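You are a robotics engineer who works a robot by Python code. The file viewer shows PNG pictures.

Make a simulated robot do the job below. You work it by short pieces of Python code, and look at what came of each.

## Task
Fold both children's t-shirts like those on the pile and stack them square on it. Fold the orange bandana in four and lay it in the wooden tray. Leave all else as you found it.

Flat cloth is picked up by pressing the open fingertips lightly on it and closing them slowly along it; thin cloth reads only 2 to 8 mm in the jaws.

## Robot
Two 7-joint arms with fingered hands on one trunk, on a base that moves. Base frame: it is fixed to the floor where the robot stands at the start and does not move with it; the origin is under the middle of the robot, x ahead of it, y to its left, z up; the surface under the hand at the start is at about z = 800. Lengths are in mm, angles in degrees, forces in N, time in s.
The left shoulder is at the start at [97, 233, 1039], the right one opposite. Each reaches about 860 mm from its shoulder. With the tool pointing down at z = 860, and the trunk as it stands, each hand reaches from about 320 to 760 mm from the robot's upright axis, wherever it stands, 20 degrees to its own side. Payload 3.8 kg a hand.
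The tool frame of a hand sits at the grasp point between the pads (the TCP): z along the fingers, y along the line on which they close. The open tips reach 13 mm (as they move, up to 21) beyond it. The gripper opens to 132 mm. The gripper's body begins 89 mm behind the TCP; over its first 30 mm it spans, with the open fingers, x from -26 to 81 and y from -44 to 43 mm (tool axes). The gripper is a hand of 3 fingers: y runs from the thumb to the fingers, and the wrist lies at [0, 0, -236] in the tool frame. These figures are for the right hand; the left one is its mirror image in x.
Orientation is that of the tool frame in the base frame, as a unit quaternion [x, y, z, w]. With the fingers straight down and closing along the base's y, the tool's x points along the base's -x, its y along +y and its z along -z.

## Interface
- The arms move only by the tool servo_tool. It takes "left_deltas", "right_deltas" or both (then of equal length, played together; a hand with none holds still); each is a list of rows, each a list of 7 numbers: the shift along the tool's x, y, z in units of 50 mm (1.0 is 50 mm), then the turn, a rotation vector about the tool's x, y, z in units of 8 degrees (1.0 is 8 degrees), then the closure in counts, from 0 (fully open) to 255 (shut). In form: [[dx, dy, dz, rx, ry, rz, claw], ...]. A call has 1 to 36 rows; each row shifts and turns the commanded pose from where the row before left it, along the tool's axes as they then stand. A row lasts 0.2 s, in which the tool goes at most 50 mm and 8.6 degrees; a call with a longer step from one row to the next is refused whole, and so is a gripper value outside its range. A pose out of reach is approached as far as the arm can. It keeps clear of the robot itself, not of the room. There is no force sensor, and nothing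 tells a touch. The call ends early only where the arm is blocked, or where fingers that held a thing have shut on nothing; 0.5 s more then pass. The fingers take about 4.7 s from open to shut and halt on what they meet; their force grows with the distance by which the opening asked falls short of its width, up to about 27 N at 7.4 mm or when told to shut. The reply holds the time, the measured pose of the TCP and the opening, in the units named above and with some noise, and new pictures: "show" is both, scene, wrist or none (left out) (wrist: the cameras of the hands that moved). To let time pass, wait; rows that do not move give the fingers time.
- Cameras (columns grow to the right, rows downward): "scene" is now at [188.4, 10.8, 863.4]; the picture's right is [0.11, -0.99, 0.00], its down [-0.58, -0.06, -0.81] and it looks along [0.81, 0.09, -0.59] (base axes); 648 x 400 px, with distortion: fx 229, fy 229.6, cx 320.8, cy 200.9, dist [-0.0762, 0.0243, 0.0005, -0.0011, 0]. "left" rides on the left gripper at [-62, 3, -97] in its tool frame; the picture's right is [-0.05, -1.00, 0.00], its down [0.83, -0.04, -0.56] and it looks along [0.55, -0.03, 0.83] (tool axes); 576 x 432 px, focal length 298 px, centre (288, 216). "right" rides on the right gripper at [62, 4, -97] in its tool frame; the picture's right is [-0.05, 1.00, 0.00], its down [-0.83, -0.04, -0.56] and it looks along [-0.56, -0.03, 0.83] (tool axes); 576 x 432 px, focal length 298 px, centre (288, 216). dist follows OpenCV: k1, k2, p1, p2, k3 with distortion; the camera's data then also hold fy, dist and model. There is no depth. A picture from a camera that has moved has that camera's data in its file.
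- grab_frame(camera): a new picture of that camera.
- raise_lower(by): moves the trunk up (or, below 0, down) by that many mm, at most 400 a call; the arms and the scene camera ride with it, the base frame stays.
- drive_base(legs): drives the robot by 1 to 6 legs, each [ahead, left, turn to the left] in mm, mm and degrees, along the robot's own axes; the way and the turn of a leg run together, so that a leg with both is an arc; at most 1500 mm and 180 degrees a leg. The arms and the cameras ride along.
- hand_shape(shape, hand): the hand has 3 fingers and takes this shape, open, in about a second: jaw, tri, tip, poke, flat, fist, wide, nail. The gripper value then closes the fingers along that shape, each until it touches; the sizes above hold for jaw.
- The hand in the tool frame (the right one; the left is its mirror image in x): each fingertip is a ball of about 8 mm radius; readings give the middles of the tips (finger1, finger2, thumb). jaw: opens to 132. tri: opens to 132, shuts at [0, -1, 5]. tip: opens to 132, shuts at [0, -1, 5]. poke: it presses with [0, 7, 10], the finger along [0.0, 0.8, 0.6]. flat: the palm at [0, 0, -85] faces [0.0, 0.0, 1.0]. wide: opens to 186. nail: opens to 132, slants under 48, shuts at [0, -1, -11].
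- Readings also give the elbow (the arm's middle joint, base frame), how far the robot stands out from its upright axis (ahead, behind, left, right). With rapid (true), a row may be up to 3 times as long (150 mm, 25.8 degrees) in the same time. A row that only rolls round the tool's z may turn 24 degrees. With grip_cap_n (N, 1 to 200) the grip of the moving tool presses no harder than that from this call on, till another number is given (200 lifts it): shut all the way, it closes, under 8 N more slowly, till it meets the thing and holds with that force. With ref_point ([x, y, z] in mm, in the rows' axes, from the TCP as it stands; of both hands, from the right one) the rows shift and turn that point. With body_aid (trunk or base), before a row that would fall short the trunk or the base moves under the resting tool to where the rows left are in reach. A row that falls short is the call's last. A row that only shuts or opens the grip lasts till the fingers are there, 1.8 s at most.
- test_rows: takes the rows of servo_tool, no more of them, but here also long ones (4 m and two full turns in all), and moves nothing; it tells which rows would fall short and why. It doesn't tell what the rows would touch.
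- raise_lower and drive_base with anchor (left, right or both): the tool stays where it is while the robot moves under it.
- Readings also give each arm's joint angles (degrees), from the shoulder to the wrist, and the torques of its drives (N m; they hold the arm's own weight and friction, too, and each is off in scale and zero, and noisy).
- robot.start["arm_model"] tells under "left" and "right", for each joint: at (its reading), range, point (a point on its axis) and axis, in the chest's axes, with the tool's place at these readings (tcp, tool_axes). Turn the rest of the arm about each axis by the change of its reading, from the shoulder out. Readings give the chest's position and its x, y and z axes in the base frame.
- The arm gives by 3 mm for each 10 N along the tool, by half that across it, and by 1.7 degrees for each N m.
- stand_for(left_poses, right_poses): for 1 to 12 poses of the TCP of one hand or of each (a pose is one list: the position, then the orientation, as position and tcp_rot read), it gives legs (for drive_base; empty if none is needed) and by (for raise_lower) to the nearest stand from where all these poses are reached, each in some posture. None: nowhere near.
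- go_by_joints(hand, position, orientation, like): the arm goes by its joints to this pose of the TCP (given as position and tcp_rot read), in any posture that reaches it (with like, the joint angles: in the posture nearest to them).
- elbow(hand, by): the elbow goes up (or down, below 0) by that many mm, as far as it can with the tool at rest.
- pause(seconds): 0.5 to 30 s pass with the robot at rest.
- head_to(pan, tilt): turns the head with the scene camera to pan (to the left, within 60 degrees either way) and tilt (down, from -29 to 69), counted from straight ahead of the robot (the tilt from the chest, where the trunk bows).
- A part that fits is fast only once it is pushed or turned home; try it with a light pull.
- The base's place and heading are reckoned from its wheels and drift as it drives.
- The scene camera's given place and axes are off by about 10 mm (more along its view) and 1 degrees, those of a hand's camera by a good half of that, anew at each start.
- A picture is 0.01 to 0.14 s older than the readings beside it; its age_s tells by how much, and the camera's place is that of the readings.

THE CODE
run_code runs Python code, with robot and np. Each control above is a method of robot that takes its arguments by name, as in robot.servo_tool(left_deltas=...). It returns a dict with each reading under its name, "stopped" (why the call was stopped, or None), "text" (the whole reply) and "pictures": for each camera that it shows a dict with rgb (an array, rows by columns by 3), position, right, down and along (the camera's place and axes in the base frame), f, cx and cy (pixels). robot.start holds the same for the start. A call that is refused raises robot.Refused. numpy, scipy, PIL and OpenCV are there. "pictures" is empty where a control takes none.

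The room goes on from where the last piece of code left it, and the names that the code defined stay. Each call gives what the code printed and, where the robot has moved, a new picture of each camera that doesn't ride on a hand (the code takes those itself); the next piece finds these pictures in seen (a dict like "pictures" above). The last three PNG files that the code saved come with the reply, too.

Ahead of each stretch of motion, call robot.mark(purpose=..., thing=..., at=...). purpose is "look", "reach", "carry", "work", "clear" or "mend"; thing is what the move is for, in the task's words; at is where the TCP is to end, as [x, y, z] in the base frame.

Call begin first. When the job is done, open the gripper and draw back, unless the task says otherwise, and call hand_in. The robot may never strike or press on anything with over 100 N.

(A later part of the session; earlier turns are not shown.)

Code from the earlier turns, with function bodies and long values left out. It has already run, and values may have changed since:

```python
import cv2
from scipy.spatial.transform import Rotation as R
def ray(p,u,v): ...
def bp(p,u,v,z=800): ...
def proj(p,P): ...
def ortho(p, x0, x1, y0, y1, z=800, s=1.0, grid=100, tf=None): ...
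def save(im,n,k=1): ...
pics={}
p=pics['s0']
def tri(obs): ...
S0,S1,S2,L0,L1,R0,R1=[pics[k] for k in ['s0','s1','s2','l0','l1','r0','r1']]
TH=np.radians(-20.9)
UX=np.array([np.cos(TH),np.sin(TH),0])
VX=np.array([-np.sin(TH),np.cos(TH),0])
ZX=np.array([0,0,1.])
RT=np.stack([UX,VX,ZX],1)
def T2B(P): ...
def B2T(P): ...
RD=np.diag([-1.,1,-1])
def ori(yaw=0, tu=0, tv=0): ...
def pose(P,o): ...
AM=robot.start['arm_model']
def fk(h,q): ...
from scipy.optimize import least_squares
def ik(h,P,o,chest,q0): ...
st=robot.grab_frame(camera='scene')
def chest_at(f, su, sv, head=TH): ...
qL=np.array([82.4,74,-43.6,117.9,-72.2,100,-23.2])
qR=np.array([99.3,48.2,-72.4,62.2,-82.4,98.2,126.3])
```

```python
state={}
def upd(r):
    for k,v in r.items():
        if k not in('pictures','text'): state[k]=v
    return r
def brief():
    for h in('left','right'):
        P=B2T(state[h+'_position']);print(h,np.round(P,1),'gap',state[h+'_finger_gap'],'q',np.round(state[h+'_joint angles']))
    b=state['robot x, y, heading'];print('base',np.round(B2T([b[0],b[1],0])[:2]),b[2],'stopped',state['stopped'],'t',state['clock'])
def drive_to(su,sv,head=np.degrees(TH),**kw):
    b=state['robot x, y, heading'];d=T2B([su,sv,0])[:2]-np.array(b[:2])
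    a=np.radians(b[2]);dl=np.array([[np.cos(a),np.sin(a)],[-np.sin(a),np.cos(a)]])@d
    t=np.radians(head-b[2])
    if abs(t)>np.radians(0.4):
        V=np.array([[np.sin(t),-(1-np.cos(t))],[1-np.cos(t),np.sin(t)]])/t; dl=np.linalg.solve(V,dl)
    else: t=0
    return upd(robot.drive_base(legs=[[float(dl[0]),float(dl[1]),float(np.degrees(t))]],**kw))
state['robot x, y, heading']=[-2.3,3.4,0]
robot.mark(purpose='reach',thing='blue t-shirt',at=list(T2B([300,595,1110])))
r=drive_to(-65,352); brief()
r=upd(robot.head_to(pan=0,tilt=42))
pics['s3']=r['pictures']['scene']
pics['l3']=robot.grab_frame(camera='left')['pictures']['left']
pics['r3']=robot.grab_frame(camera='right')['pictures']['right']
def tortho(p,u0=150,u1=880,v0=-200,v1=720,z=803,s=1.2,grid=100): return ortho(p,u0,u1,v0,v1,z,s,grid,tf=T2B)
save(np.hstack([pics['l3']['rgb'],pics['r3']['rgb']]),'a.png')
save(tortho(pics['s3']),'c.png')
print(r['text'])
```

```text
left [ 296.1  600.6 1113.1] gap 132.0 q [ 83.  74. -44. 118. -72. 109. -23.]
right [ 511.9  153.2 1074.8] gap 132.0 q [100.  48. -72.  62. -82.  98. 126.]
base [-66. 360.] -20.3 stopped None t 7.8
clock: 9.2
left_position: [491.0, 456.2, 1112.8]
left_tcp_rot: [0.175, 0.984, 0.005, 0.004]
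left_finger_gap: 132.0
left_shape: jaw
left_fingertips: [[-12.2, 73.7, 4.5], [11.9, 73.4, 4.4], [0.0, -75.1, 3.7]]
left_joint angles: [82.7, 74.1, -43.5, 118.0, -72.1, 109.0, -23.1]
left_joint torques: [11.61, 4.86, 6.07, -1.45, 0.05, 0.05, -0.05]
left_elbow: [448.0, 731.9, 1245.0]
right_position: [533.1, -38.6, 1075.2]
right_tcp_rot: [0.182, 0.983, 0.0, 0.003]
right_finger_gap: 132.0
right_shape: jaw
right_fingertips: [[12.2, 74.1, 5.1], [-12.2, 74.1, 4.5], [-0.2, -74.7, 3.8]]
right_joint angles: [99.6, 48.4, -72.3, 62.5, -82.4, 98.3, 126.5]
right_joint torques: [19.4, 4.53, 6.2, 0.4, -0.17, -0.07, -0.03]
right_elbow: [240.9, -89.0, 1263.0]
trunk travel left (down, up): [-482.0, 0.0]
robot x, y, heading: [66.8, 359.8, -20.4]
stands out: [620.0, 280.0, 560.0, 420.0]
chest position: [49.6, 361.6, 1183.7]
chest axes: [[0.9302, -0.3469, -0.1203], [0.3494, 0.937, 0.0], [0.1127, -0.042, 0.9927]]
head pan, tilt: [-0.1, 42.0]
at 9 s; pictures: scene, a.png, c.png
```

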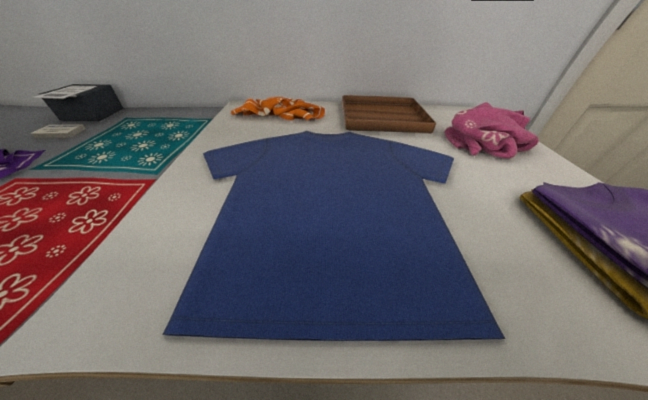

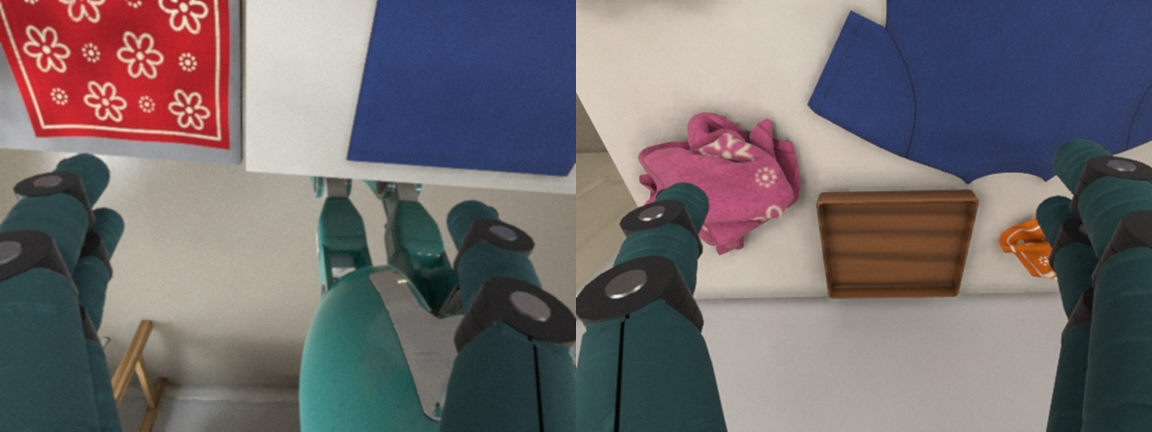

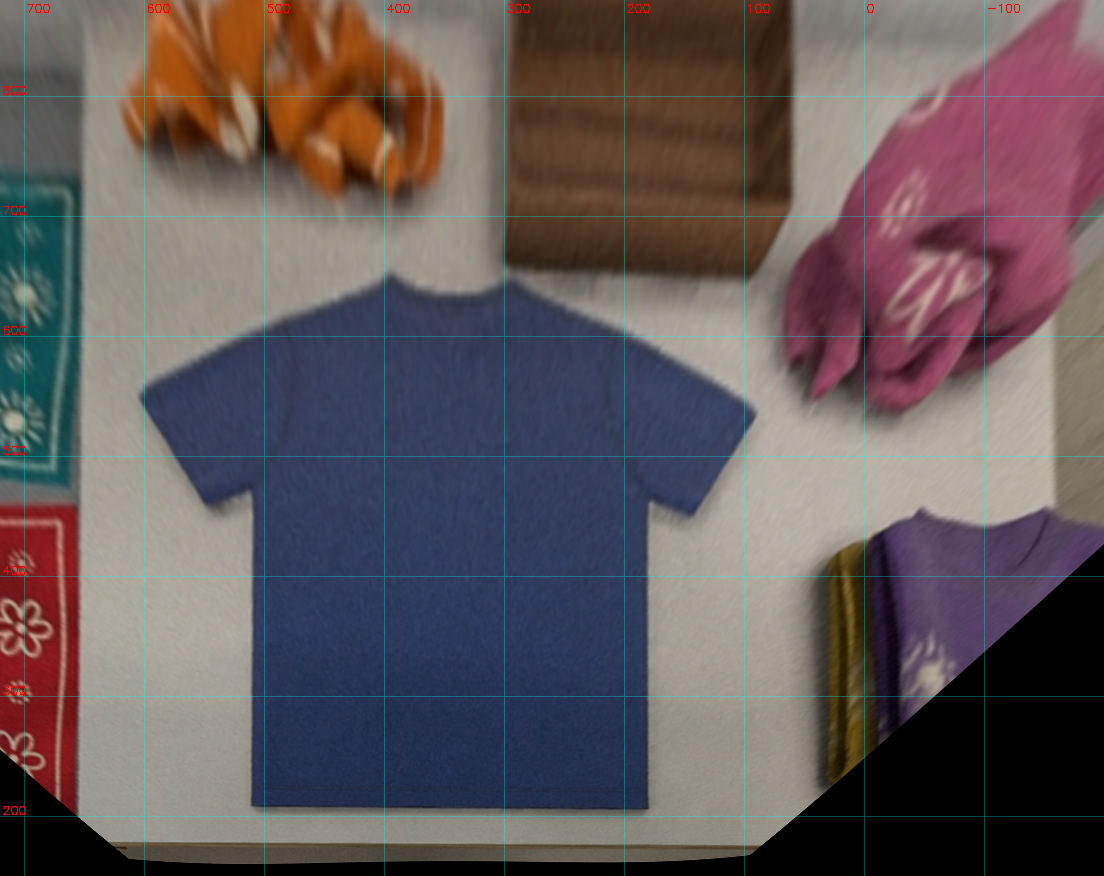

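```python
def refine(p,u,v,win=4):
    im=p['rgb'].astype(np.float32); g=cv2.GaussianBlur(im[...,0]*0.6+im[...,1]*0.4,(0,0),0.7)
    c=np.array([[[u,v]]],np.float32)
    cv2.cornerSubPix(g,c,(win,win),(-1,-1),(3,40,0.001))
    return c[0,0] if np.linalg.norm(c[0,0]-[u,v])<4 else np.array([u,v])
obs0=[('s0','hemR',157,204),('s1','hemR',229.5,387),('s2','hemR',118.5,370),('l0','hemR',416,230),('l1','hemR',382.3,170.8),('s3','hemR',504,338),
('l0','hemL',78,92),('l1','hemL',151.5,67.7),('s1','hemL',61,252.5),('s3','hemL',163,334),('l3','hemL',347,159),
('s0','slvRhi',433,96),('s1','slvRhi',407,210.5),('s2','slvRhi',231.5,109),('r0','slvRhi',443,46),('r1','slvRhi',382.5,32.3),('s3','slvRhi',454,157),('r3','slvRhi',232,104),
('s1','slvRlo',362,230),('s2','slvRlo',192,150),('s3','slvRlo',445,183),('r3','slvRlo',274,10),
('s1','pitR',344.5,219),('s2','pitR',167,148),('s3','pitR',423,179),('r3','pitR',310,27),
('s1','slvLhi',204,153),('s3','slvLhi',203,153),('s1','slvLlo',189,171),('s3','slvLlo',213,180),('s1','pitL',205,173.5),('s3','pitL',237,176),
('s1','neckR',330,161),('s2','neckR',120,92),('s3','neckR',352,133),('r3','neckR',393,184),('s1','neckL',293,153),('s2','neckL',56,99),('s3','neckL',307,131),('r3','neckL',471,183)]
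obs=[(k,n,*(refine(pics[k],u,v) if not(k[0]=='s' and n[:4]=='neck') else (u,v))) for k,n,u,v in obs0]
def corr(p,e):
    A=np.stack([p['right'],p['down'],p['along']],1)
    A2=A@R.from_rotvec(np.radians(e[3:6])).as_matrix()
    q=dict(p);q['position']=np.array(p['position'])+A@e[:3];q['right'],q['down'],q['along']=A2.T;return q
names=sorted({o[1] for o in obs})
def unpack(x): return dict(s=x[0:6],l=x[6:12],r=x[12:18]),x[18:21],x[21],{n:x[22+2*i:24+2*i] for i,n in enumerate(names)}
def res(x):
    E,dr,z,Lm=unpack(x);out=[]
    for k,n,u,v in obs:
        P=np.r_[Lm[n],z]
        if k[1] in '012':
            c=np.array([-65,352,0]);P=R.from_euler('z',dr[2],degrees=True).apply(P-c)+c+[dr[0],dr[1],0]
        uu,vv=proj(corr(pics[k],E[k[0]]),T2B(P));out+=[(uu-u)/1.0,(vv-v)/1.0]
    out+=list(E['s']/[6,6,10,.7,.7,.7])+list(E['l']/[4,4,6,.5,.5,.5])+list(E['r']/[4,4,6,.5,.5,.5])+list(dr/[8,8,.7])+[(z-803)/10]
    return np.array(out,float)
x0=np.r_[np.zeros(21),803,np.concatenate([B2T(bp(pics[[o for o in obs if o[1]==n][-1][0]],*[o for o in obs if o[1]==n][-1][2:]))[:2] for n in names])]
s=least_squares(res,x0,loss='soft_l1');E,dr,zs,Lm=unpack(s.x)
np.set_printoptions(suppress=True,precision=1,linewidth=160)
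print(E,dr,zs,Lm); print(res(s.x)[:2*len(obs)].reshape(-1,2).T)
print('sd',np.sqrt(np.diag(np.linalg.inv(s.jac.T@s.jac))))
```

```text
{'s': array([-7. ,  0.7, -7.3,  0.1,  0.8, -0.5]), 'l': array([ 3.9, -6.7, -3.6,  0.2, -0.1, -0.3]), 'r': array([-1.2,  5. ,  6.9,  0.1,  0.1, -1. ])} [-1.1  3.5  0.4] 804.6977427546929 {'hemL': array([204.3, 513.8]), 'hemR': array([201.9, 178.4]), 'neckL': array([653.2, 393.4]), 'neckR': array([655.4, 287.4]), 'pitL': array([467.3, 513.7]), 'pitR': array([465.9, 175.1]), 'slvLhi': array([542.6, 605.7]), 'slvLlo': array([453.8, 551.5]), 'slvRhi': array([540.4,  82.4]), 'slvRlo': array([450.9, 139.1])}
[[-2.   1.4  0.7  1.  -0.  -0.3  0.5 -0.6 -0.2  0.6 -1.5 -0.2 -0.   0.2 -0.1  0.7  0.  -0.5 -0.5 -1.2  0.2 -1.1  0.6  0.1  0.3  0.7  0.5 -0.3  0.5 -0.4 -0.1
   0.1  0.2  0.6 -0.9  0.2  0.2 -0.2  0.3  0.1]
 [-0.6 -0.3  0.3  0.2  0.  -0.  -0.3  0.3  0.3  0.2 -0.4  1.8  0.5  0.7  0.2  0.2  0.4  0.3 -0.   0.2  0.2  0.3 -0.1 -0.   0.  -0.1  0.1  0.3  1.2 -0.2 -0.3
   0.1 -0.  -1.  -2.  -1.1 -0.1 -0.4 -0.4 -0.2]]
sd [2.2 3.2 3.  0.2 0.3 0.2 3.4 3.8 3.5 0.3 0.4 0.4 3.3 3.7 3.9 0.3 0.4 0.5 1.9 2.2 0.2 4.2 1.5 2.6 2.2 2.3 4.5 4.2 4.6 3.9 3.4 3.6 3.1 3.  4.7 4.5 3.5 3.8 3.6
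 3.4 3.1 3.1]
at 9 s; pictures: none, as the robot has not moved
```

```python
from scipy.interpolate import PchipInterpolator
from scipy.spatial.transform import Slerp
CAL={'scene':E['s'].copy(),'left':E['l'].copy(),'right':E['r'].copy()}
def cam(c):
    return corr(robot.grab_frame(camera=c)['pictures'][c],CAL[c])
claw={'left':0.,'right':0.}
def cur(h): return B2T(state[h+'_position']),R.from_quat(state[h+'_tcp_rot'])
def sample(h,wps,n,ts=None,ease=True,start=None):
    P0,o0=start if start is not None else cur(h)
    Ps=[P0];Os=[o0];Cs=[claw[h]]
    for w in wps:
        Ps.append(np.array(w[0],float) if w[0] is not None else Ps[-1]);Os.append(w[1] if len(w)>1 and w[1] is not None else Os[-1]);Cs.append(w[2] if len(w)>2 and w[2] is not None else Cs[-1])
    Ps=np.array(Ps)
    d=np.array([max(np.linalg.norm(Ps[i+1]-Ps[i])/50,(Os[i].inv()*Os[i+1]).magnitude()/np.radians(8.6),1e-3) for i in range(len(Ps)-1)])
    t=np.r_[0,np.cumsum(d)]/d.sum() if ts is None else np.r_[0,ts]
    s=np.arange(1,n+1)/n
    if ease: s=s-0.35*np.sin(2*np.pi*s)/(2*np.pi)
    s=np.clip(s,0,1)
    P=PchipInterpolator(t,Ps)(s);O=Slerp(t,R.concatenate(Os))(np.clip(s,0,t[-1]));C=np.interp(s,t,Cs)
    return [(P[i],O[i],C[i]) for i in range(n)],d.sum()
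def torows(h,seq,start=None):
    P,o=start if start is not None else cur(h);rows=[]
    for Pn,on,c in seq:
        d=o.inv().apply(T2B(Pn-P))/50;w=np.degrees((o.inv()*on).as_rotvec())/8
        rows.append([*map(float,d),*map(float,w),float(np.clip(round(c),0,255))]);P,o=Pn,on
    return rows
def plan(L=None,Rr=None,n=None,speed=0.8,tl=None,tr=None,ease=True):
    W={h:(w,t) for h,w,t in(('left',L,tl),('right',Rr,tr)) if w}
    if n is None: n=max(2,int(np.ceil(max(sample(h,w,2,t)[1] for h,(w,t) in W.items())*1.35/speed)))
    while True:
        seqs={h:sample(h,w,n,t,ease)[0] for h,(w,t) in W.items()}
        rows={h:torows(h,s) for h,s in seqs.items()}
        if all(np.linalg.norm(r[:3])<0.995 and np.linalg.norm(r[3:6])<1.07 for rs in rows.values() for r in rs): return rows
        n+=1
def test(rows):
    n=len(next(iter(rows.values())))
    if n>36:
        k=int(np.ceil(n/36));new={}
        for h,rs in rows.items():
            out=[]
            for i in range(0,n,k):
                p=np.zeros(3);o=R.identity()
                for r in rs[i:i+k]: p=p+o.apply(r[:3]);o=o*R.from_rotvec(np.radians(np.array(r[3:6])*8))
                out.append([*map(float,p),*map(float,np.degrees(o.as_rotvec())/8),r[6]])
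            new[h]=out
        rows=new
    r=robot.test_rows(**{h+'_deltas':v for h,v in rows.items()});print(n,'rows:',r['text']);return r
def run(rows,quiet=False,**kw):
    n=len(next(iter(rows.values())))
    k=int(np.ceil(n/36));m=int(np.ceil(n/k))
    for i in range(0,n,m):
        r=upd(robot.servo_tool(**{h+'_deltas':v[i:i+m] for h,v in rows.items()},**kw))
        for h,v in rows.items(): claw[h]=v[i:i+m][-1][6]
        if r['stopped']: print('STOP',r['stopped']);break
    if not quiet: brief()
    return r
def mark(p,t,P): robot.mark(purpose=p,thing=t,at=[float(x) for x in T2B(P)])
rows=plan(L=[([470,590,980],ori(10),120),([520,572,860],ori(20),185)],Rr=[([440,240,1020],ori(-60),60),([310,400,940],ori(-130),120),([228,485,860],ori(180),170)],speed=1)
test(rows)
rows2=plan(L=[([470,590,980],ori(10),120),([520,572,860],ori(20),185)],Rr=[([440,240,1020],ori(60),60),([310,400,940],ori(130),120),([228,485,860],ori(180),170)],speed=1)
test(rows2)
ch=(state['chest position'],state['chest axes'])
for y in (20,-20): print(ik('right',T2B([512,153,1075]),ori(y),ch,np.array(state['right_joint angles'])))
```

```text
29 rows: right hand would fall short: row 11, 12, 13, 14, 15, 16, 17, 18, 19, 20, 21, 22, 23, 24, 25, 26, 27, 28, 29 (row 11: joint 3, 7 at its end (1 is at the shoulder); short by 14.0 mm and 6.0 degrees; another posture of the arm reaches the last pose; with body_aid the robot looks for a place from which the rows are in reach)
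left fingertips at the last pose, as now bent (base frame): [[703.0, 422.0, 855.0], [679.0, 422.0, 855.0], [688.0, 273.0, 856.0]]
right fingertips at the last pose, as now bent (base frame): [[370.0, 298.0, 856.0], [348.0, 307.0, 856.0], [412.0, 442.0, 857.0]]
29 rows: every row is in reach
left fingertips at the last pose, as now bent (base frame): [[703.0, 422.0, 855.0], [679.0, 422.0, 855.0], [688.0, 273.0, 856.0]]
right fingertips at the last pose, as now bent (base frame): [[371.0, 298.0, 856.0], [348.0, 307.0, 856.0], [412.0, 442.0, 857.0]]
(array([ 99.3,  48.1, -71.8,  62. , -82.8,  98.8, 106.2]), np.float64(0.0007483867050093797))
(array([ 99.9,  48.3, -73.1,  62. , -81.9,  98.2, 146.1]), np.float64(0.0006694475801286532))
at 9 s; pictures: scene
```

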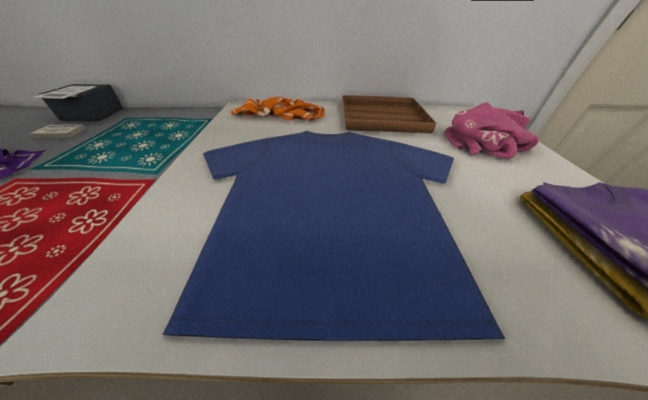

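```python
rows=plan(L=[([470,590,980],ori(10),120),([520,572,860],ori(20),185),([520,572,810],ori(20),185),([520,530,890],ori(10,5,-8)),([520,437,920],ori(0,10,-18)),([520,350,890],ori(-10,15,-25)),([520,302,830],ori(-20,20,-28))],
 Rr=[([440,240,1020],ori(60),60),([310,400,940],ori(130),120),([228,485,860],ori(180),170),([228,485,810],ori(180),170),([228,437,850],ori(180,20)),([228,389,825],ori(180,45))],n=36)
test(rows)
mark('reach','blue t-shirt, left sleeve and hem corner',[520,572,860])
rows=plan(L=[([470,590,980],ori(10),100),([520,572,860],ori(20),185)],Rr=[([440,240,1020],ori(60),60),([310,400,940],ori(130),120),([228,485,860],ori(180),160)],speed=1.15)
r=run(rows)
print(state['left_fingertips'],state['right_fingertips'],state['chest position'])
def tips(h):
    P,o=cur(h);return np.array([P+B2T(o.apply(t)) for t in state[h+'_fingertips']])
def hc(h,pts=(),z=804):
    p=cam(h);im=p['rgb'].copy()
    for t in tips(h):
        u,v=proj(p,T2B(t));cv2.circle(im,(int(u),int(v)),3,(255,255,0),1)
        u,v=proj(p,T2B([t[0],t[1],z]));cv2.drawMarker(im,(int(u),int(v)),(0,255,0),cv2.MARKER_CROSS,8,1)
    for t in pts:
        u,v=proj(p,T2B(t));cv2.drawMarker(im,(int(u),int(v)),(255,0,0),cv2.MARKER_CROSS,8,1)
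    return p,im
pts=[[*v,zs] for v in Lm.values()]
pl,a=hc('left',pts);pr,b=hc('right',pts)
pics['l4']=robot.grab_frame(camera='left')['pictures']['left'];pics['r4']=robot.grab_frame(camera='right')['pictures']['right']
save(np.hstack([a,b]),'a.png',1.3)
```

```text
37 rows: every row is in reach
left fingertips at the last pose, as now bent (base frame): [[642.0, 142.0, 865.0], [626.0, 158.0, 857.0], [557.0, 42.0, 792.0]]
right fingertips at the last pose, as now bent (base frame): [[345.0, 233.0, 769.0], [323.0, 241.0, 769.0], [372.0, 334.0, 876.0]]
left [520.1 571.6 860.4] gap 34.2 q [ 78.  40. -67.  58. -98.  84. -38.]
right [228.1 485.1 860.2] gap 48.6 q [ 91.  10. -83.  95. -99.  81.  15.]
base [-66. 360.] -20.4 stopped None t 15.5
[[-12.2, 25.6, 5.6], [12.8, 25.0, 5.9], [-0.3, -27.6, 4.3]] [[11.9, 32.0, 5.2], [-12.4, 31.6, 4.4], [0.0, -32.9, 3.5]] [50.3, 361.3, 1183.1]
at 16 s; pictures: scene, a.png
```

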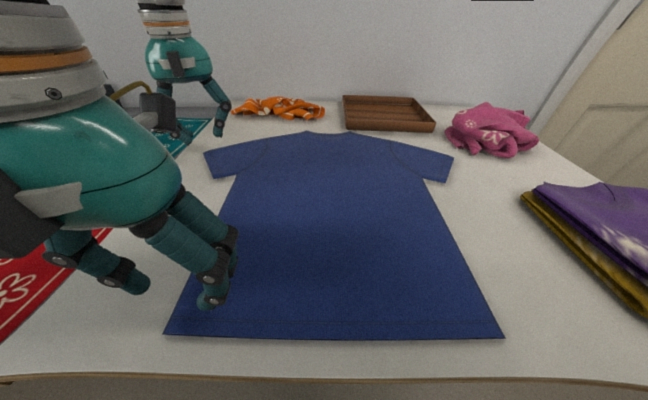

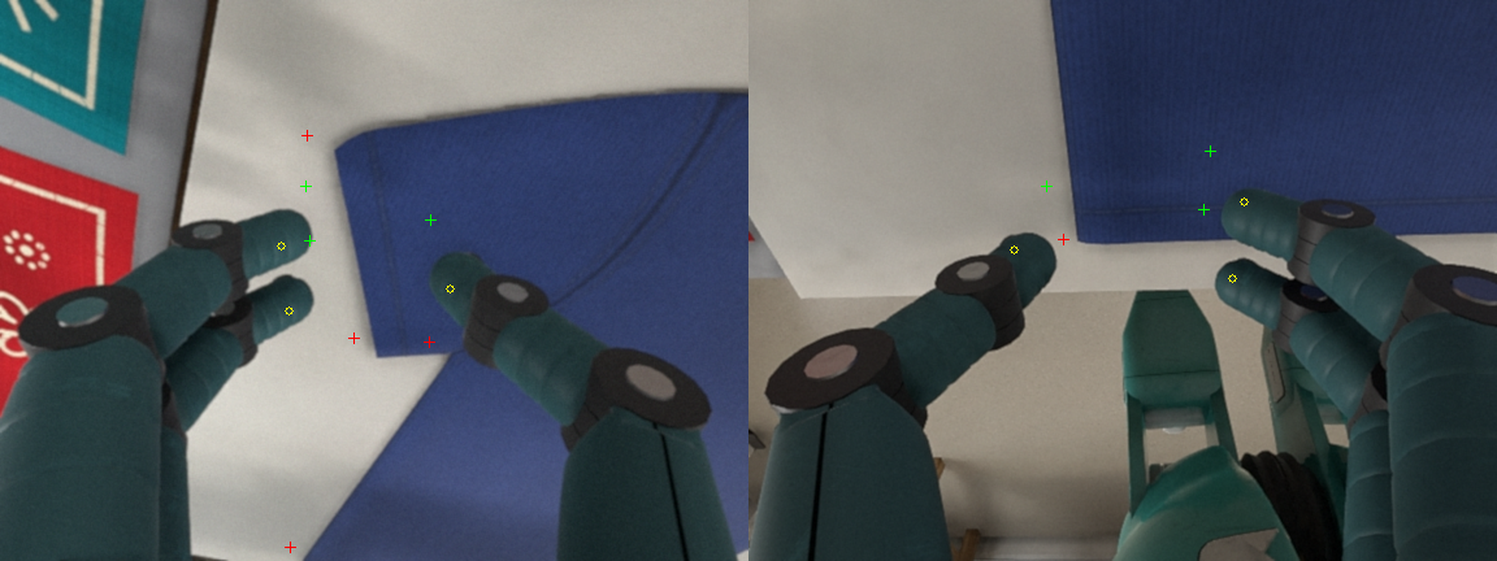

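```python
a=pics['l4']['rgb'][150:270,180:400];b=pics['r4']['rgb'][125:245,180:420]
save(np.vstack([np.pad(a,((0,0),(0,20),(0,0))),b]),'a.png',4)
T4={h:[T2B(t) for t in tips(h)] for h in('left','right')}
for h,k in(('left','l4'),('right','r4')):
    print([np.round(proj(pics[k],t),1) for t in T4[h]],[round(8*297.9/np.linalg.norm(t-pics[k]['position']),1) for t in T4[h]])
```

```text
[array([223.8, 170.4]), array([229.3, 223.8]), array([357.8, 205. ])] [np.float64(20.4), np.float64(18.4), np.float64(19.3)]
[array([371.8, 171.1]), array([365.3, 224.8]), array([206.8, 207.8])] [np.float64(20.2), np.float64(18.4), np.float64(19.2)]
at 16 s; pictures: a.png
```

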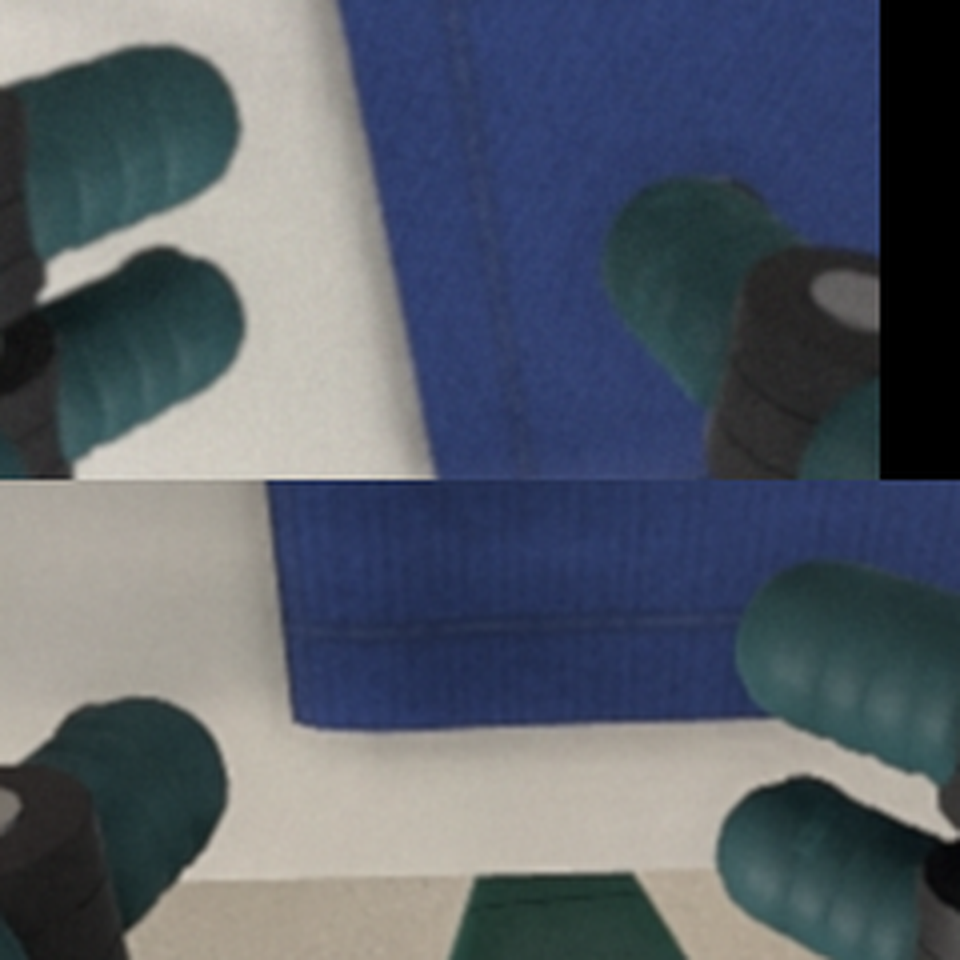

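```python
tipobs={'l4':[(219.4,181.1),(222.6,229.9),(349.9,212.9)],'r4':[(383.9,165.1),(377.4,217.6),(217.6,197.9)]}
obs+= [('l4','slvLhi',*refine(pics['l4'],258,115)),('l4','slvLlo',*refine(pics['l4'],290,274.5)),('r4','hemL',*refine(pics['r4'],253.3,185))]
print(obs[-3:])
grp={'l0':0,'l1':1,'l3':1,'l4':2,'r0':3,'r1':4,'r3':4,'r4':5}
n0=len(s.x)
def res(x):
    E,dr,z,Lm=unpack(x);out=[];off=x[n0:].reshape(-1,3)
    for k,n,u,v in obs:
        P=np.r_[Lm[n],z]
        if k[1] in '012':
            c=np.array([-65,352,0]);P=R.from_euler('z',dr[2],degrees=True).apply(P-c)+c+[dr[0],dr[1],0]
        if k in grp: P=P+off[grp[k]]
        uu,vv=proj(corr(pics[k],E[k[0]]),T2B(P));w=1 if k[1]!='4' else 2;out+=[(uu-u)/w,(vv-v)/w]
    for k,h in(('l4','left'),('r4','right')):
        for t,(u,v) in zip(T4[h],tipobs[k]):
            uu,vv=proj(corr(pics[k],E[k[0]]),t);out+=[(uu-u)/1.5,(vv-v)/1.5]
    out+=list(E['s']/[6,6,10,.7,.7,.7])+list(E['l']/[4,4,6,.5,.5,.5])+list(E['r']/[4,4,6,.5,.5,.5])+list(dr/[8,8,.7])+[(z-803)/10]+list(off.ravel()/2.5)
    return np.array(out,float)
s2=least_squares(res,np.r_[s.x,np.zeros(18)],loss='soft_l1');E,dr,zs,Lm=unpack(s2.x)
print(E,dr,zs,Lm,s2.x[n0:].reshape(-1,3)); print(res(s2.x)[:2*len(obs)+12].reshape(-1,2).T)
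CAL={'scene':E['s'].copy(),'left':E['l'].copy(),'right':E['r'].copy()}
for k,h,uvs in(('l4','left',[(258,115),(290,274.5),(345,272)]),('r4','right',[(253.3,185),(232,0),(570,179)])):
    for z in(800,805): print(k,z,[B2T(bp(corr(pics[k],CAL[h]),*uv,z)) for uv in uvs])
print(tips('left'),tips('right'))
```

```text
[('l4', 'slvLhi', np.float32(256.59137), np.float32(115.66697)), ('l4', 'slvLlo', np.float32(290.00818), np.float32(275.0421)), ('r4', 'hemL', np.float32(253.15901), np.float32(185.289))]
{'s': array([ -4.6,  -1.4, -10.5,   0.1,   1. ,  -0.3]), 'l': array([ 1.9, -2.5, -3.8,  0.4,  0.4,  0.2]), 'r': array([-3.7,  3. ,  0.8, -0.2, -0.3, -0.9])} [1.4 2.4 0.4] 808.7852970630097 {'hemL': array([203.9, 510.9]), 'hemR': array([199.3, 176.5]), 'neckL': array([649.5, 388. ]), 'neckR': array([651.5, 282.6]), 'pitL': array([465.7, 508.9]), 'pitR': array([462.1, 171.6]), 'slvLhi': array([541.3, 600.1]), 'slvLlo': array([450. , 544.3]), 'slvRhi': array([536.3,  78.8]), 'slvRlo': array([447.1, 135.8])} [[-3.1  1.8 -1.4]
 [-1.3 -0.2 -0.2]
 [-1.2 -6.2  3.2]
 [-0.9  0.1  0.1]
 [ 0.1 -0.4  0.7]
 [ 3.1  0.5 -1. ]]
[[-3.3  1.4  0.9  0.4  0.6 -0.6  0.  -0.1 -0.   0.4 -0.5 -0.   0.1  0.2 -0.   0.6  0.  -0.4 -0.4 -1.2  0.2 -0.9  0.6  0.2  0.4  0.8  0.5 -0.3  0.3  0.4 -0.1
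   0.1  0.1  0.4 -0.9 -0.   0.1 -0.5  0.3 -0.2  0.  -0.4  0.1 -0.3  1.5 -0.5  0.6 -0.8 -0.1]
 [-1.  -0.1  0.1  0.2  0.3  0.  -0.2  0.   0.3  0.1 -0.4  1.1  0.4  0.5  0.1  0.3  0.3  0.3  0.1  0.2  0.2  0.3  0.  -0.   0.1 -0.   0.1  0.3  1.9  0.7 -0.2
   0.1 -0.1 -1.2 -2.1 -1.2 -0.1 -0.5 -0.4 -0.2  0.  -0.7  0.4 -0.5  1.   0.1 -1.2  0.4  0.2]]
l4 800 [array([537.3, 593.1, 800. ]), array([437.4, 532.4, 800. ]), array([455.2, 495.9, 800. ])]
l4 805 [array([538.7, 593.2, 805. ]), array([441.9, 534.4, 805. ]), array([459.1, 499. , 805. ])]
r4 800 [array([203.6, 512.6, 800. ]), array([293.9, 511.9, 800. ]), array([200.7, 326.8, 800. ])]
r4 805 [array([206.3, 511.8, 805. ]), array([293.7, 511.1, 805. ]), array([203.4, 331.8, 805. ])]
[[522.9 599.9 854.7]
 [499.6 590.8 854.4]
 [529.8 545.8 856.2]] [[239.8 453.  854.9]
 [215.5 453.5 855.8]
 [228.2 518.  856.8]]
at 16 s; pictures: none, as the robot has not moved
```

```python
mark('reach','blue t-shirt, left sleeve and hem corner',[534,555,815])
r=run(plan(L=[([534,555,835],ori(31),183),([534,555,822],)],Rr=[([228,480,835],ori(180),183),([228,480,822],)],n=6))
def rd():
    for h in('left','right'):
        print('  ',h[0],B2T(state[h+'_position']),'tipz',[t[2] for t in state[h+'_fingertips']],'gap',state[h+'_finger_gap'],'tq',state[h+'_joint torques'])
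rd()
for i in range(3):
    r=upd(robot.servo_tool(left_deltas=[[0,0,2.5/50,0,0,0,183]],right_deltas=[[0,0,2.5/50,0,0,0,183]]));print(i,r['stopped']);rd()
pl,a=hc('left');pr,b=hc('right');save(np.hstack([a,b]),'a.png',1.3)
```

```text
left [533.6 555.1 821.7] gap 36.0 q [  77.   32.  -68.   46. -100.   80.  -31.]
right [227.6 479.9 822.8] gap 36.3 q [  88.    9.  -87.   93. -103.   78.   14.]
base [-66. 360.] -20.4 stopped None t 17.1
   l [533.6 555.1 821.7] tipz [5.1, 4.9, 4.3] gap 36.0 tq [18.53, 5.98, 5.09, 0.72, 0.0, -0.06, -0.01]
   r [227.6 479.9 822.8] tipz [7.1, 5.1, 4.7] gap 36.3 tq [14.98, 1.46, 7.01, 2.05, -0.27, -0.02, 0.01]
0 None
   l [533.6 555.  819.6] tipz [5.1, 4.9, 4.3] gap 36.0 tq [18.17, 5.8, 4.95, 0.9, 0.08, -0.01, 0.03]
   r [227.4 480.1 820.3] tipz [7.1, 6.9, 4.7] gap 36.3 tq [14.61, 0.69, 6.77, 1.5, -0.27, -0.09, -0.07]
1 None
   l [533.8 554.8 818.7] tipz [5.1, 4.9, 4.3] gap 36.6 tq [15.88, 4.75, 4.15, 0.41, 0.14, -0.08, 0.02]
   r [227.1 479.9 818. ] tipz [7.1, 6.9, 4.7] gap 36.3 tq [14.66, 0.94, 6.95, 1.89, -0.18, -0.06, -0.03]
2 None
   l [534.1 554.4 818.3] tipz [5.1, 4.8, 4.3] gap 37.8 tq [14.0, 3.19, 3.15, 0.31, 0.24, -0.26, -0.03]
   r [227.1 479.7 816.2] tipz [5.6, 4.9, 4.7] gap 36.3 tq [14.19, 0.64, 6.1, 1.84, -0.01, -0.12, 0.01]
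at 19 s; pictures: scene, a.png
```

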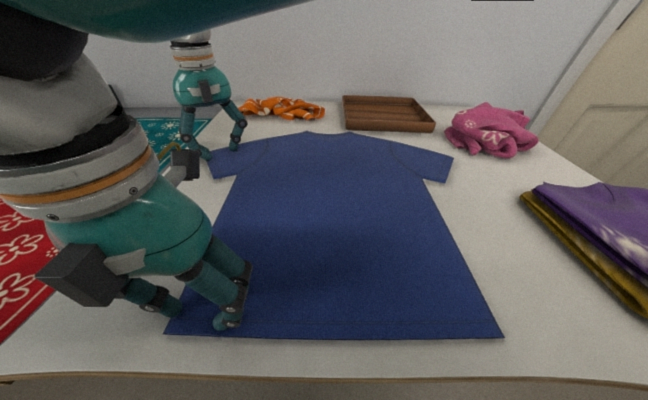

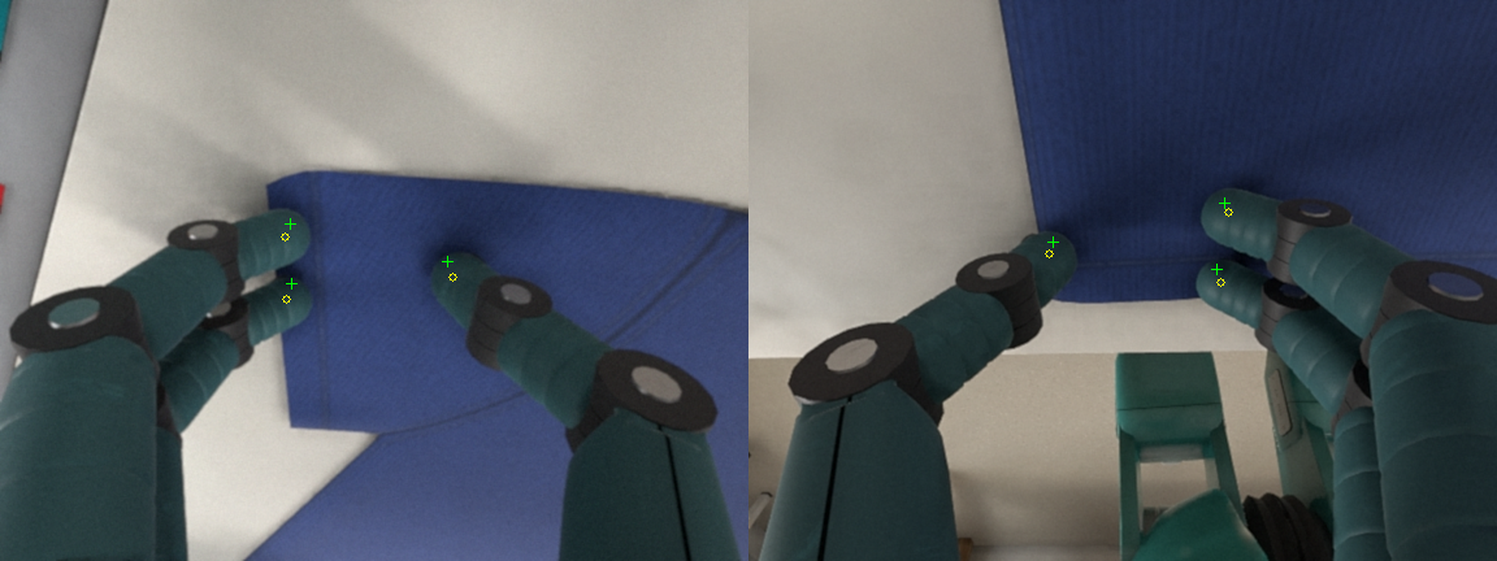

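```python
def meas(h): return B2T(state[h+'_position']),R.from_quat(state[h+'_tcp_rot'])
cmd={'left':(np.array([533.8,555,814.3]),ori(31)),'right':(np.array([227.6,479.9,815.2]),ori(180))}
def cur(h): return cmd[h]
def sync(*hs):
    for h in hs or('left','right'): cmd[h]=meas(h)
def tips(h):
    P,o=meas(h);return np.array([P+B2T(o.apply(t)) for t in state[h+'_fingertips']])
def brief():
    for h in('left','right'):
        P,o=meas(h);print(h,np.round(P,1),'off',np.round(P-cmd[h][0],1),round(np.degrees((o*cmd[h][1].inv()).magnitude()),1),'gap',state[h+'_finger_gap'],'q',np.round(state[h+'_joint angles']))
    b=state['robot x, y, heading'];print('base',np.round(B2T([b[0],b[1],0])[:2]),b[2],'stopped',state['stopped'],'t',state['clock'])
def run(rows,quiet=False,**kw):
    n=len(next(iter(rows.values())))
    k=int(np.ceil(n/36));m=int(np.ceil(n/k))
    for i in range(0,n,m):
        r=upd(robot.servo_tool(**{h+'_deltas':v[i:i+m] for h,v in rows.items()},**kw))
        for h,v in rows.items():
            claw[h]=v[i:i+m][-1][6];P,o=cmd[h]
            for w in v[i:i+m]: P=P+B2T(o.apply(np.array(w[:3])*50));o=o*R.from_rotvec(np.radians(np.array(w[3:6])*8))
            cmd[h]=(P,o)
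        if r['stopped']: print('STOP',r['stopped']);sync();break
    if not quiet: brief()
    return r
def both(n='a.png',k=1.2,pts=()):
    global pl,pr
    pl,a=hc('left',pts);pr,b=hc('right',pts);save(np.hstack([a,b]),n,k)
mark('work','blue t-shirt, pinch left side',[541,543,830])
nL=np.array([0.52,-0.854,0])
PL=np.array([533.8,555,816.5]);PR=np.array([227.6,479.9,814.8])
r=run(plan(L=[(PL+nL*1.4,None,190),(PL+nL*14,None,255)],Rr=[(PR+[0,-1.4,0],None,190),(PR+[0,-14,0],None,255)],n=11,tl=[.1,1],tr=[.1,1],ease=False))
rd();both('a.png')
r=run(plan(L=[(PL+nL*14+[0,0,18],)],Rr=[(PR+[0,-14,15],)],n=3))
print(state['left_fingertips'],state['right_fingertips']);both('b.png')
```

```text
left [541.  542.4 817. ] off [-0.1 -0.7  0.5] 0.2 gap 6.0 q [  78.   28.  -69.   40. -100.   79.  -33.]
right [227.5 466.3 815.3] off [-0.1  0.4  0.5] 0.3 gap 2.1 q [  87.   11.  -88.   96. -104.   78.   14.]
base [-66. 360.] -20.3 stopped None t 21.7
   l [541.  542.4 817. ] tipz [3.5, 3.1, 0.8] gap 6.0 tq [17.77, 5.09, 4.28, 0.69, 0.11, -0.1, -0.01]
   r [227.5 466.3 815.3] tipz [2.4, 1.3, -1.3] gap 2.1 tq [14.84, 1.21, 6.68, 1.75, -0.16, -0.03, 0.03]
STOP stopped in row 3 (right hand): the held thing left the tool; the commanded pose is now the measured one
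left [541.5 542.7 835.3] off [0. 0. 0.] 0.0 gap 5.7 q [ 80.  30. -68.  43. -99.  81. -32.]
right [228.4 465.5 829.7] off [0. 0. 0.] 0.0 gap 0.0 q [  88.   12.  -86.   97. -102.   79.   14.]
base [-66. 360.] -20.4 stopped stopped in row 3 (right hand): the held thing left the tool; the commanded pose is now the measured one t 23.2
[[-12.1, 6.8, 3.5], [11.6, 5.4, 3.1], [-0.3, -4.4, 0.8]] [[12.5, 2.5, 2.7], [-12.6, 0.0, 2.2], [0.1, 1.7, -0.7]]
at 23 s; pictures: scene, a.png, b.png
```

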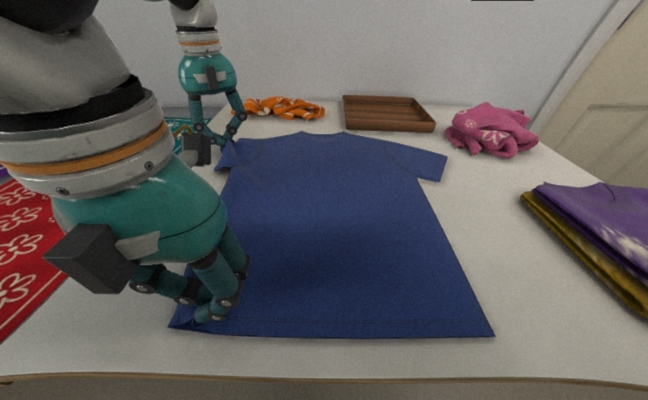

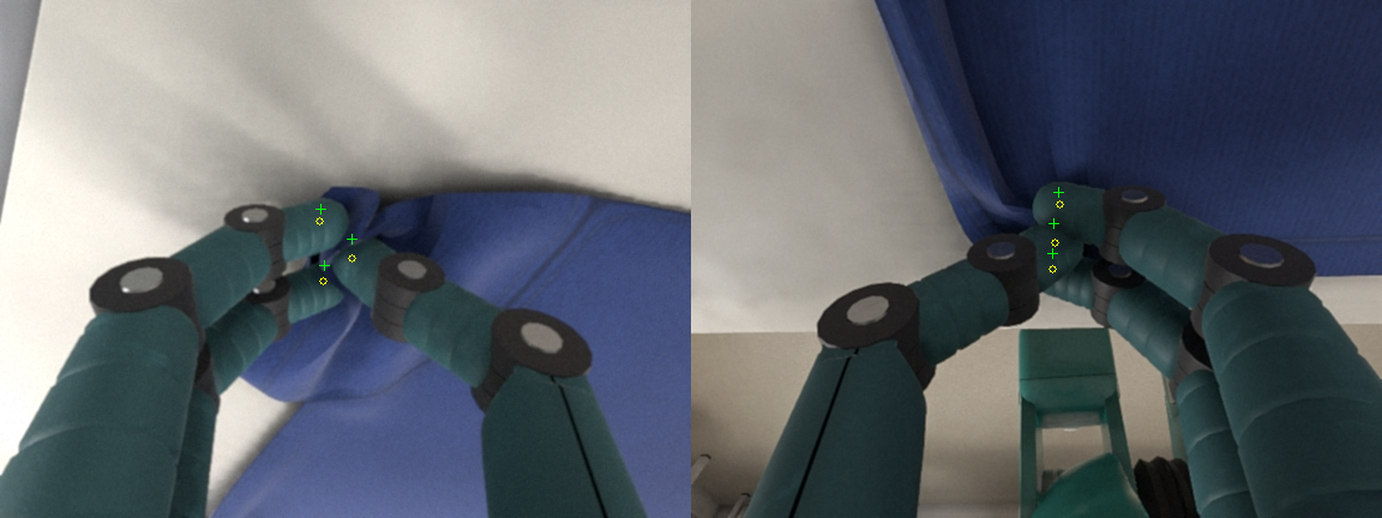

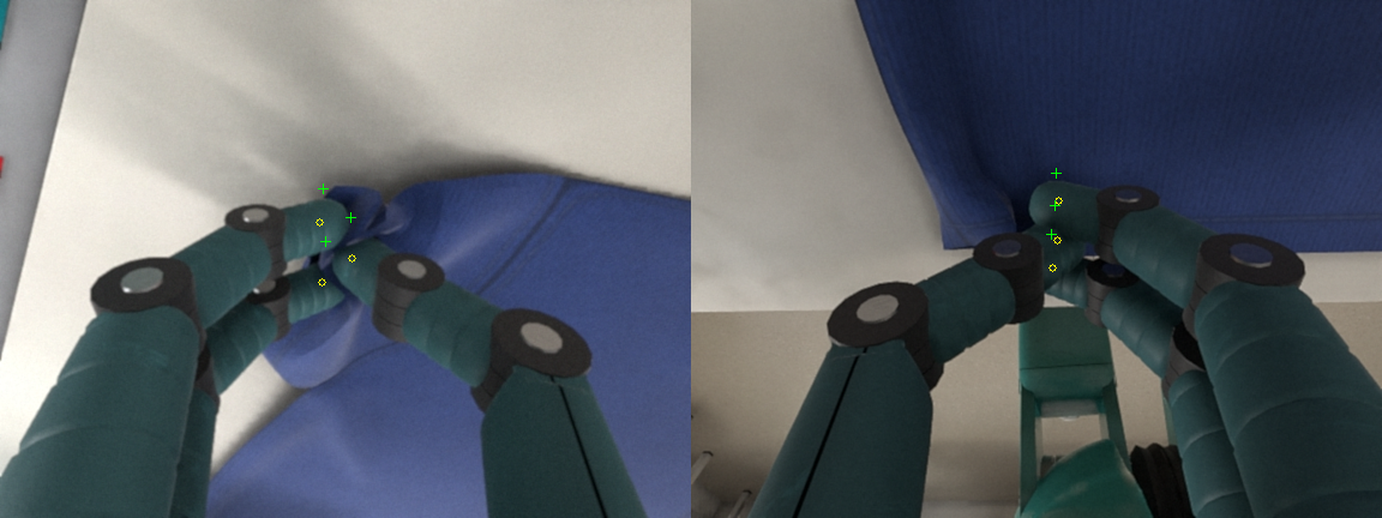

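```python
mark('mend','blue t-shirt, left hem corner',[230,474,832])
r=run(plan(Rr=[([230,474,832],ori(180,-1),165)],n=3))
r=upd(robot.servo_tool(right_deltas=[[0,0,0,0,0,0,165]]));print(state['right_finger_gap'],state['right_fingertips'])
pr,b=hc('right');ps=cam('scene')
o=tortho(pr,180,330,380,560,z=805,s=4,grid=20)
save(b,'a.png',1.3);save(o,'b.png')
print(tips('right'))
```

```text
left [541.5 542.5 835.4] off [-0.  -0.2  0.1] 0.0 gap 5.7 q [ 80.  30. -68.  43. -99.  81. -32.]
right [230.3 473.8 832.5] off [ 0.3 -0.2  0.5] 0.3 gap 44.7 q [  89.   10.  -86.   94. -101.   80.   13.]
base [-66. 360.] -20.4 stopped None t 24.3
47.4 [[12.6, 32.0, 6.1], [-12.5, 32.3, 5.7], [0.3, -33.1, 2.8]]
[[242.9 441.9 826.8]
 [217.8 441.5 827.3]
 [230.3 507.  829.2]]
at 25 s; pictures: scene, a.png, b.png
```

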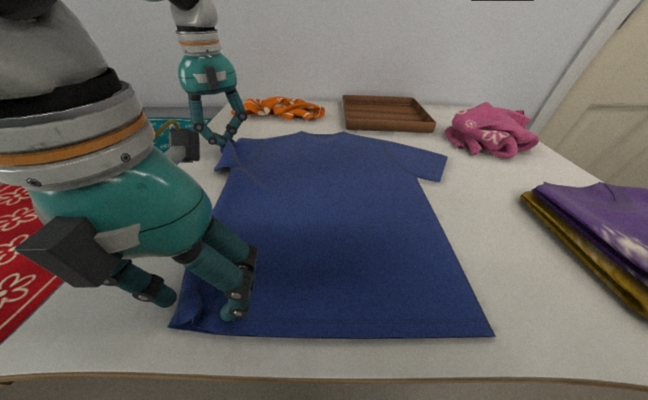

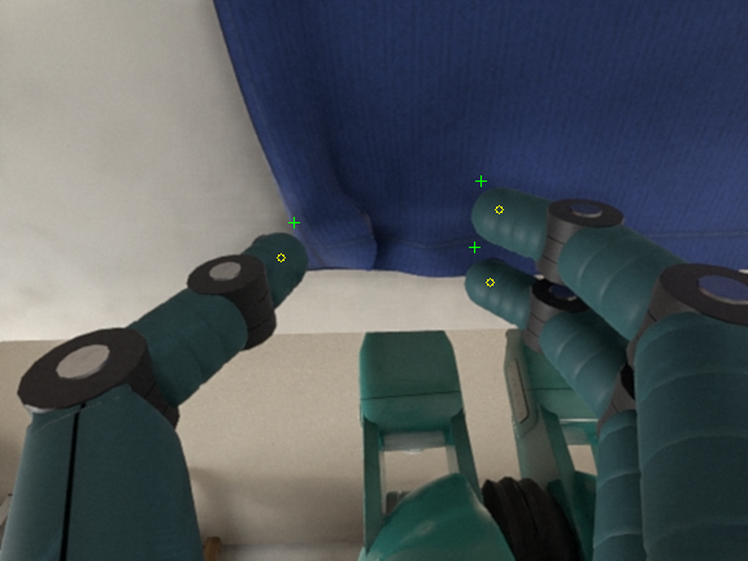

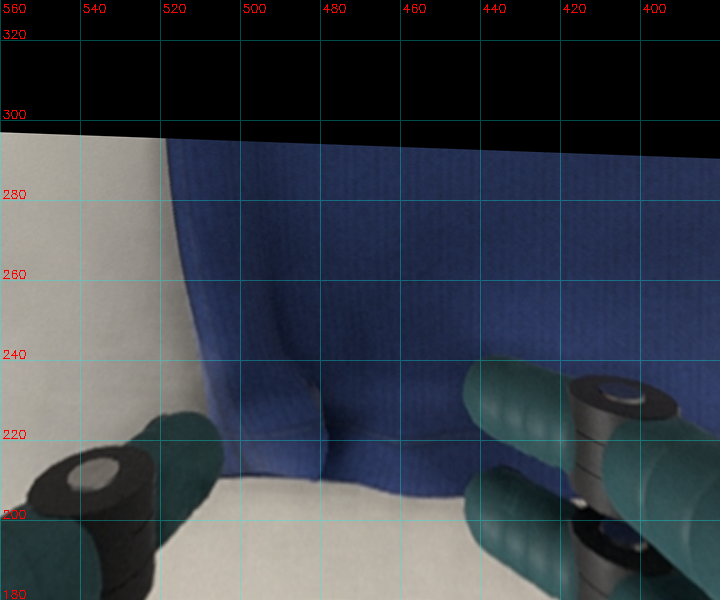

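```python
mark('mend','blue t-shirt, left hem corner',[233,450,826])
r=run(plan(Rr=[([233,470,820],ori(180,-3),165),([233,470,812.5],)],n=4),quiet=True);rd()
r=run(plan(Rr=[([233,449,811],None,255)],n=12,ease=False),quiet=True);rd()
pr,a=hc('right')
r=run(plan(Rr=[([233,449,828],)],n=3))
pr,b=hc('right');save(np.hstack([a,b]),'a.png',1.2);print(state['right_fingertips'])
```

```text
l [541.1 542.5 835. ] tipz [3.5, 3.1, 0.8] gap 5.7 tq [18.09, 5.29, 4.67, 0.27, 0.03, -0.06, -0.01]
   r [233.1 471.1 815.6] tipz [4.6, 5.7, 2.9] gap 46.5 tq [11.96, 1.47, 4.26, 2.12, -0.13, 0.02, 0.04]
   l [541.5 542.8 835.4] tipz [3.5, 3.1, 0.8] gap 5.7 tq [18.2, 5.26, 4.56, 0.35, 0.0, -0.03, 0.0]
   r [233.1 450.4 813.1] tipz [1.7, 2.7, -0.1] gap 12.6 tq [13.72, 1.84, 5.57, 2.34, -0.08, 0.16, 0.05]
left [541.6 542.7 835.5] off [0.1 0.  0.2] 0.0 gap 5.7 q [ 80.  30. -68.  43. -99.  81. -32.]
right [233.  448.9 828.8] off [-0.  -0.1  0.8] 0.2 gap 9.6 q [  88.   12.  -87.   97. -101.   81.   14.]
base [-66. 360.] -20.4 stopped None t 29.9
[[12.0, 7.5, 2.7], [-12.3, 8.1, 2.7], [0.1, -6.6, 0.4]]
at 30 s; pictures: scene, a.png
```

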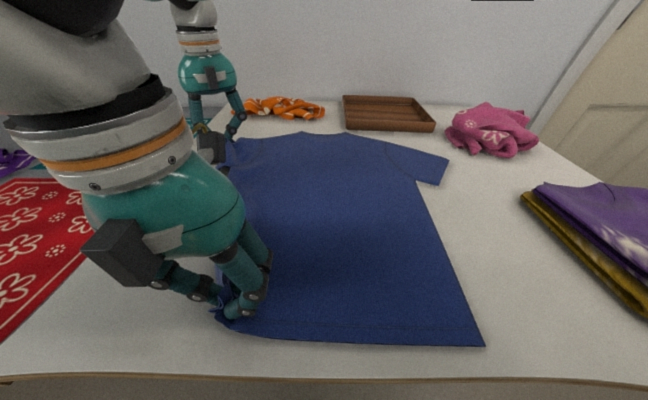

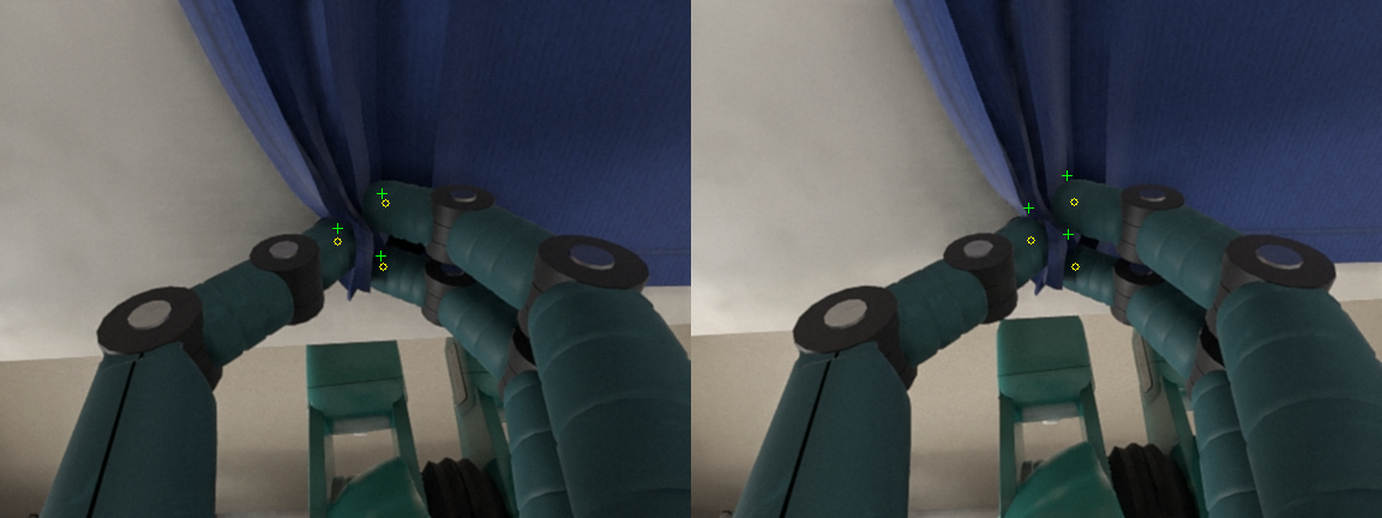

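```python
def so(n='c.png',u0=150,u1=760,v0=-20,v1=680,s=1.4,z=806,grid=50):
    global ps
    ps=cam('scene');save(tortho(ps,u0,u1,v0,v1,z=z,s=s,grid=grid),n)
so()
def sp(u,v,z=806,p=None): return np.round(B2T(bp(p or ps,u,v,z)),1)
for n,uv in dict(hemR=(486,346),pitR=(416,181),slvlo=(439,185),slvhi=(449,159),neckR=(345,133),neckL=(301,132)).items(): print(n,sp(*uv))
```

```text
hemR [193.5 197.6 806. ]
pitR [456.3 185.5 806. ]
slvlo [445.6 146.7 806. ]
slvhi [534.8  88.8 806. ]
neckR [643.7 297.9 806. ]
neckL [645.7 403.1 806. ]
at 30 s; pictures: c.png
```

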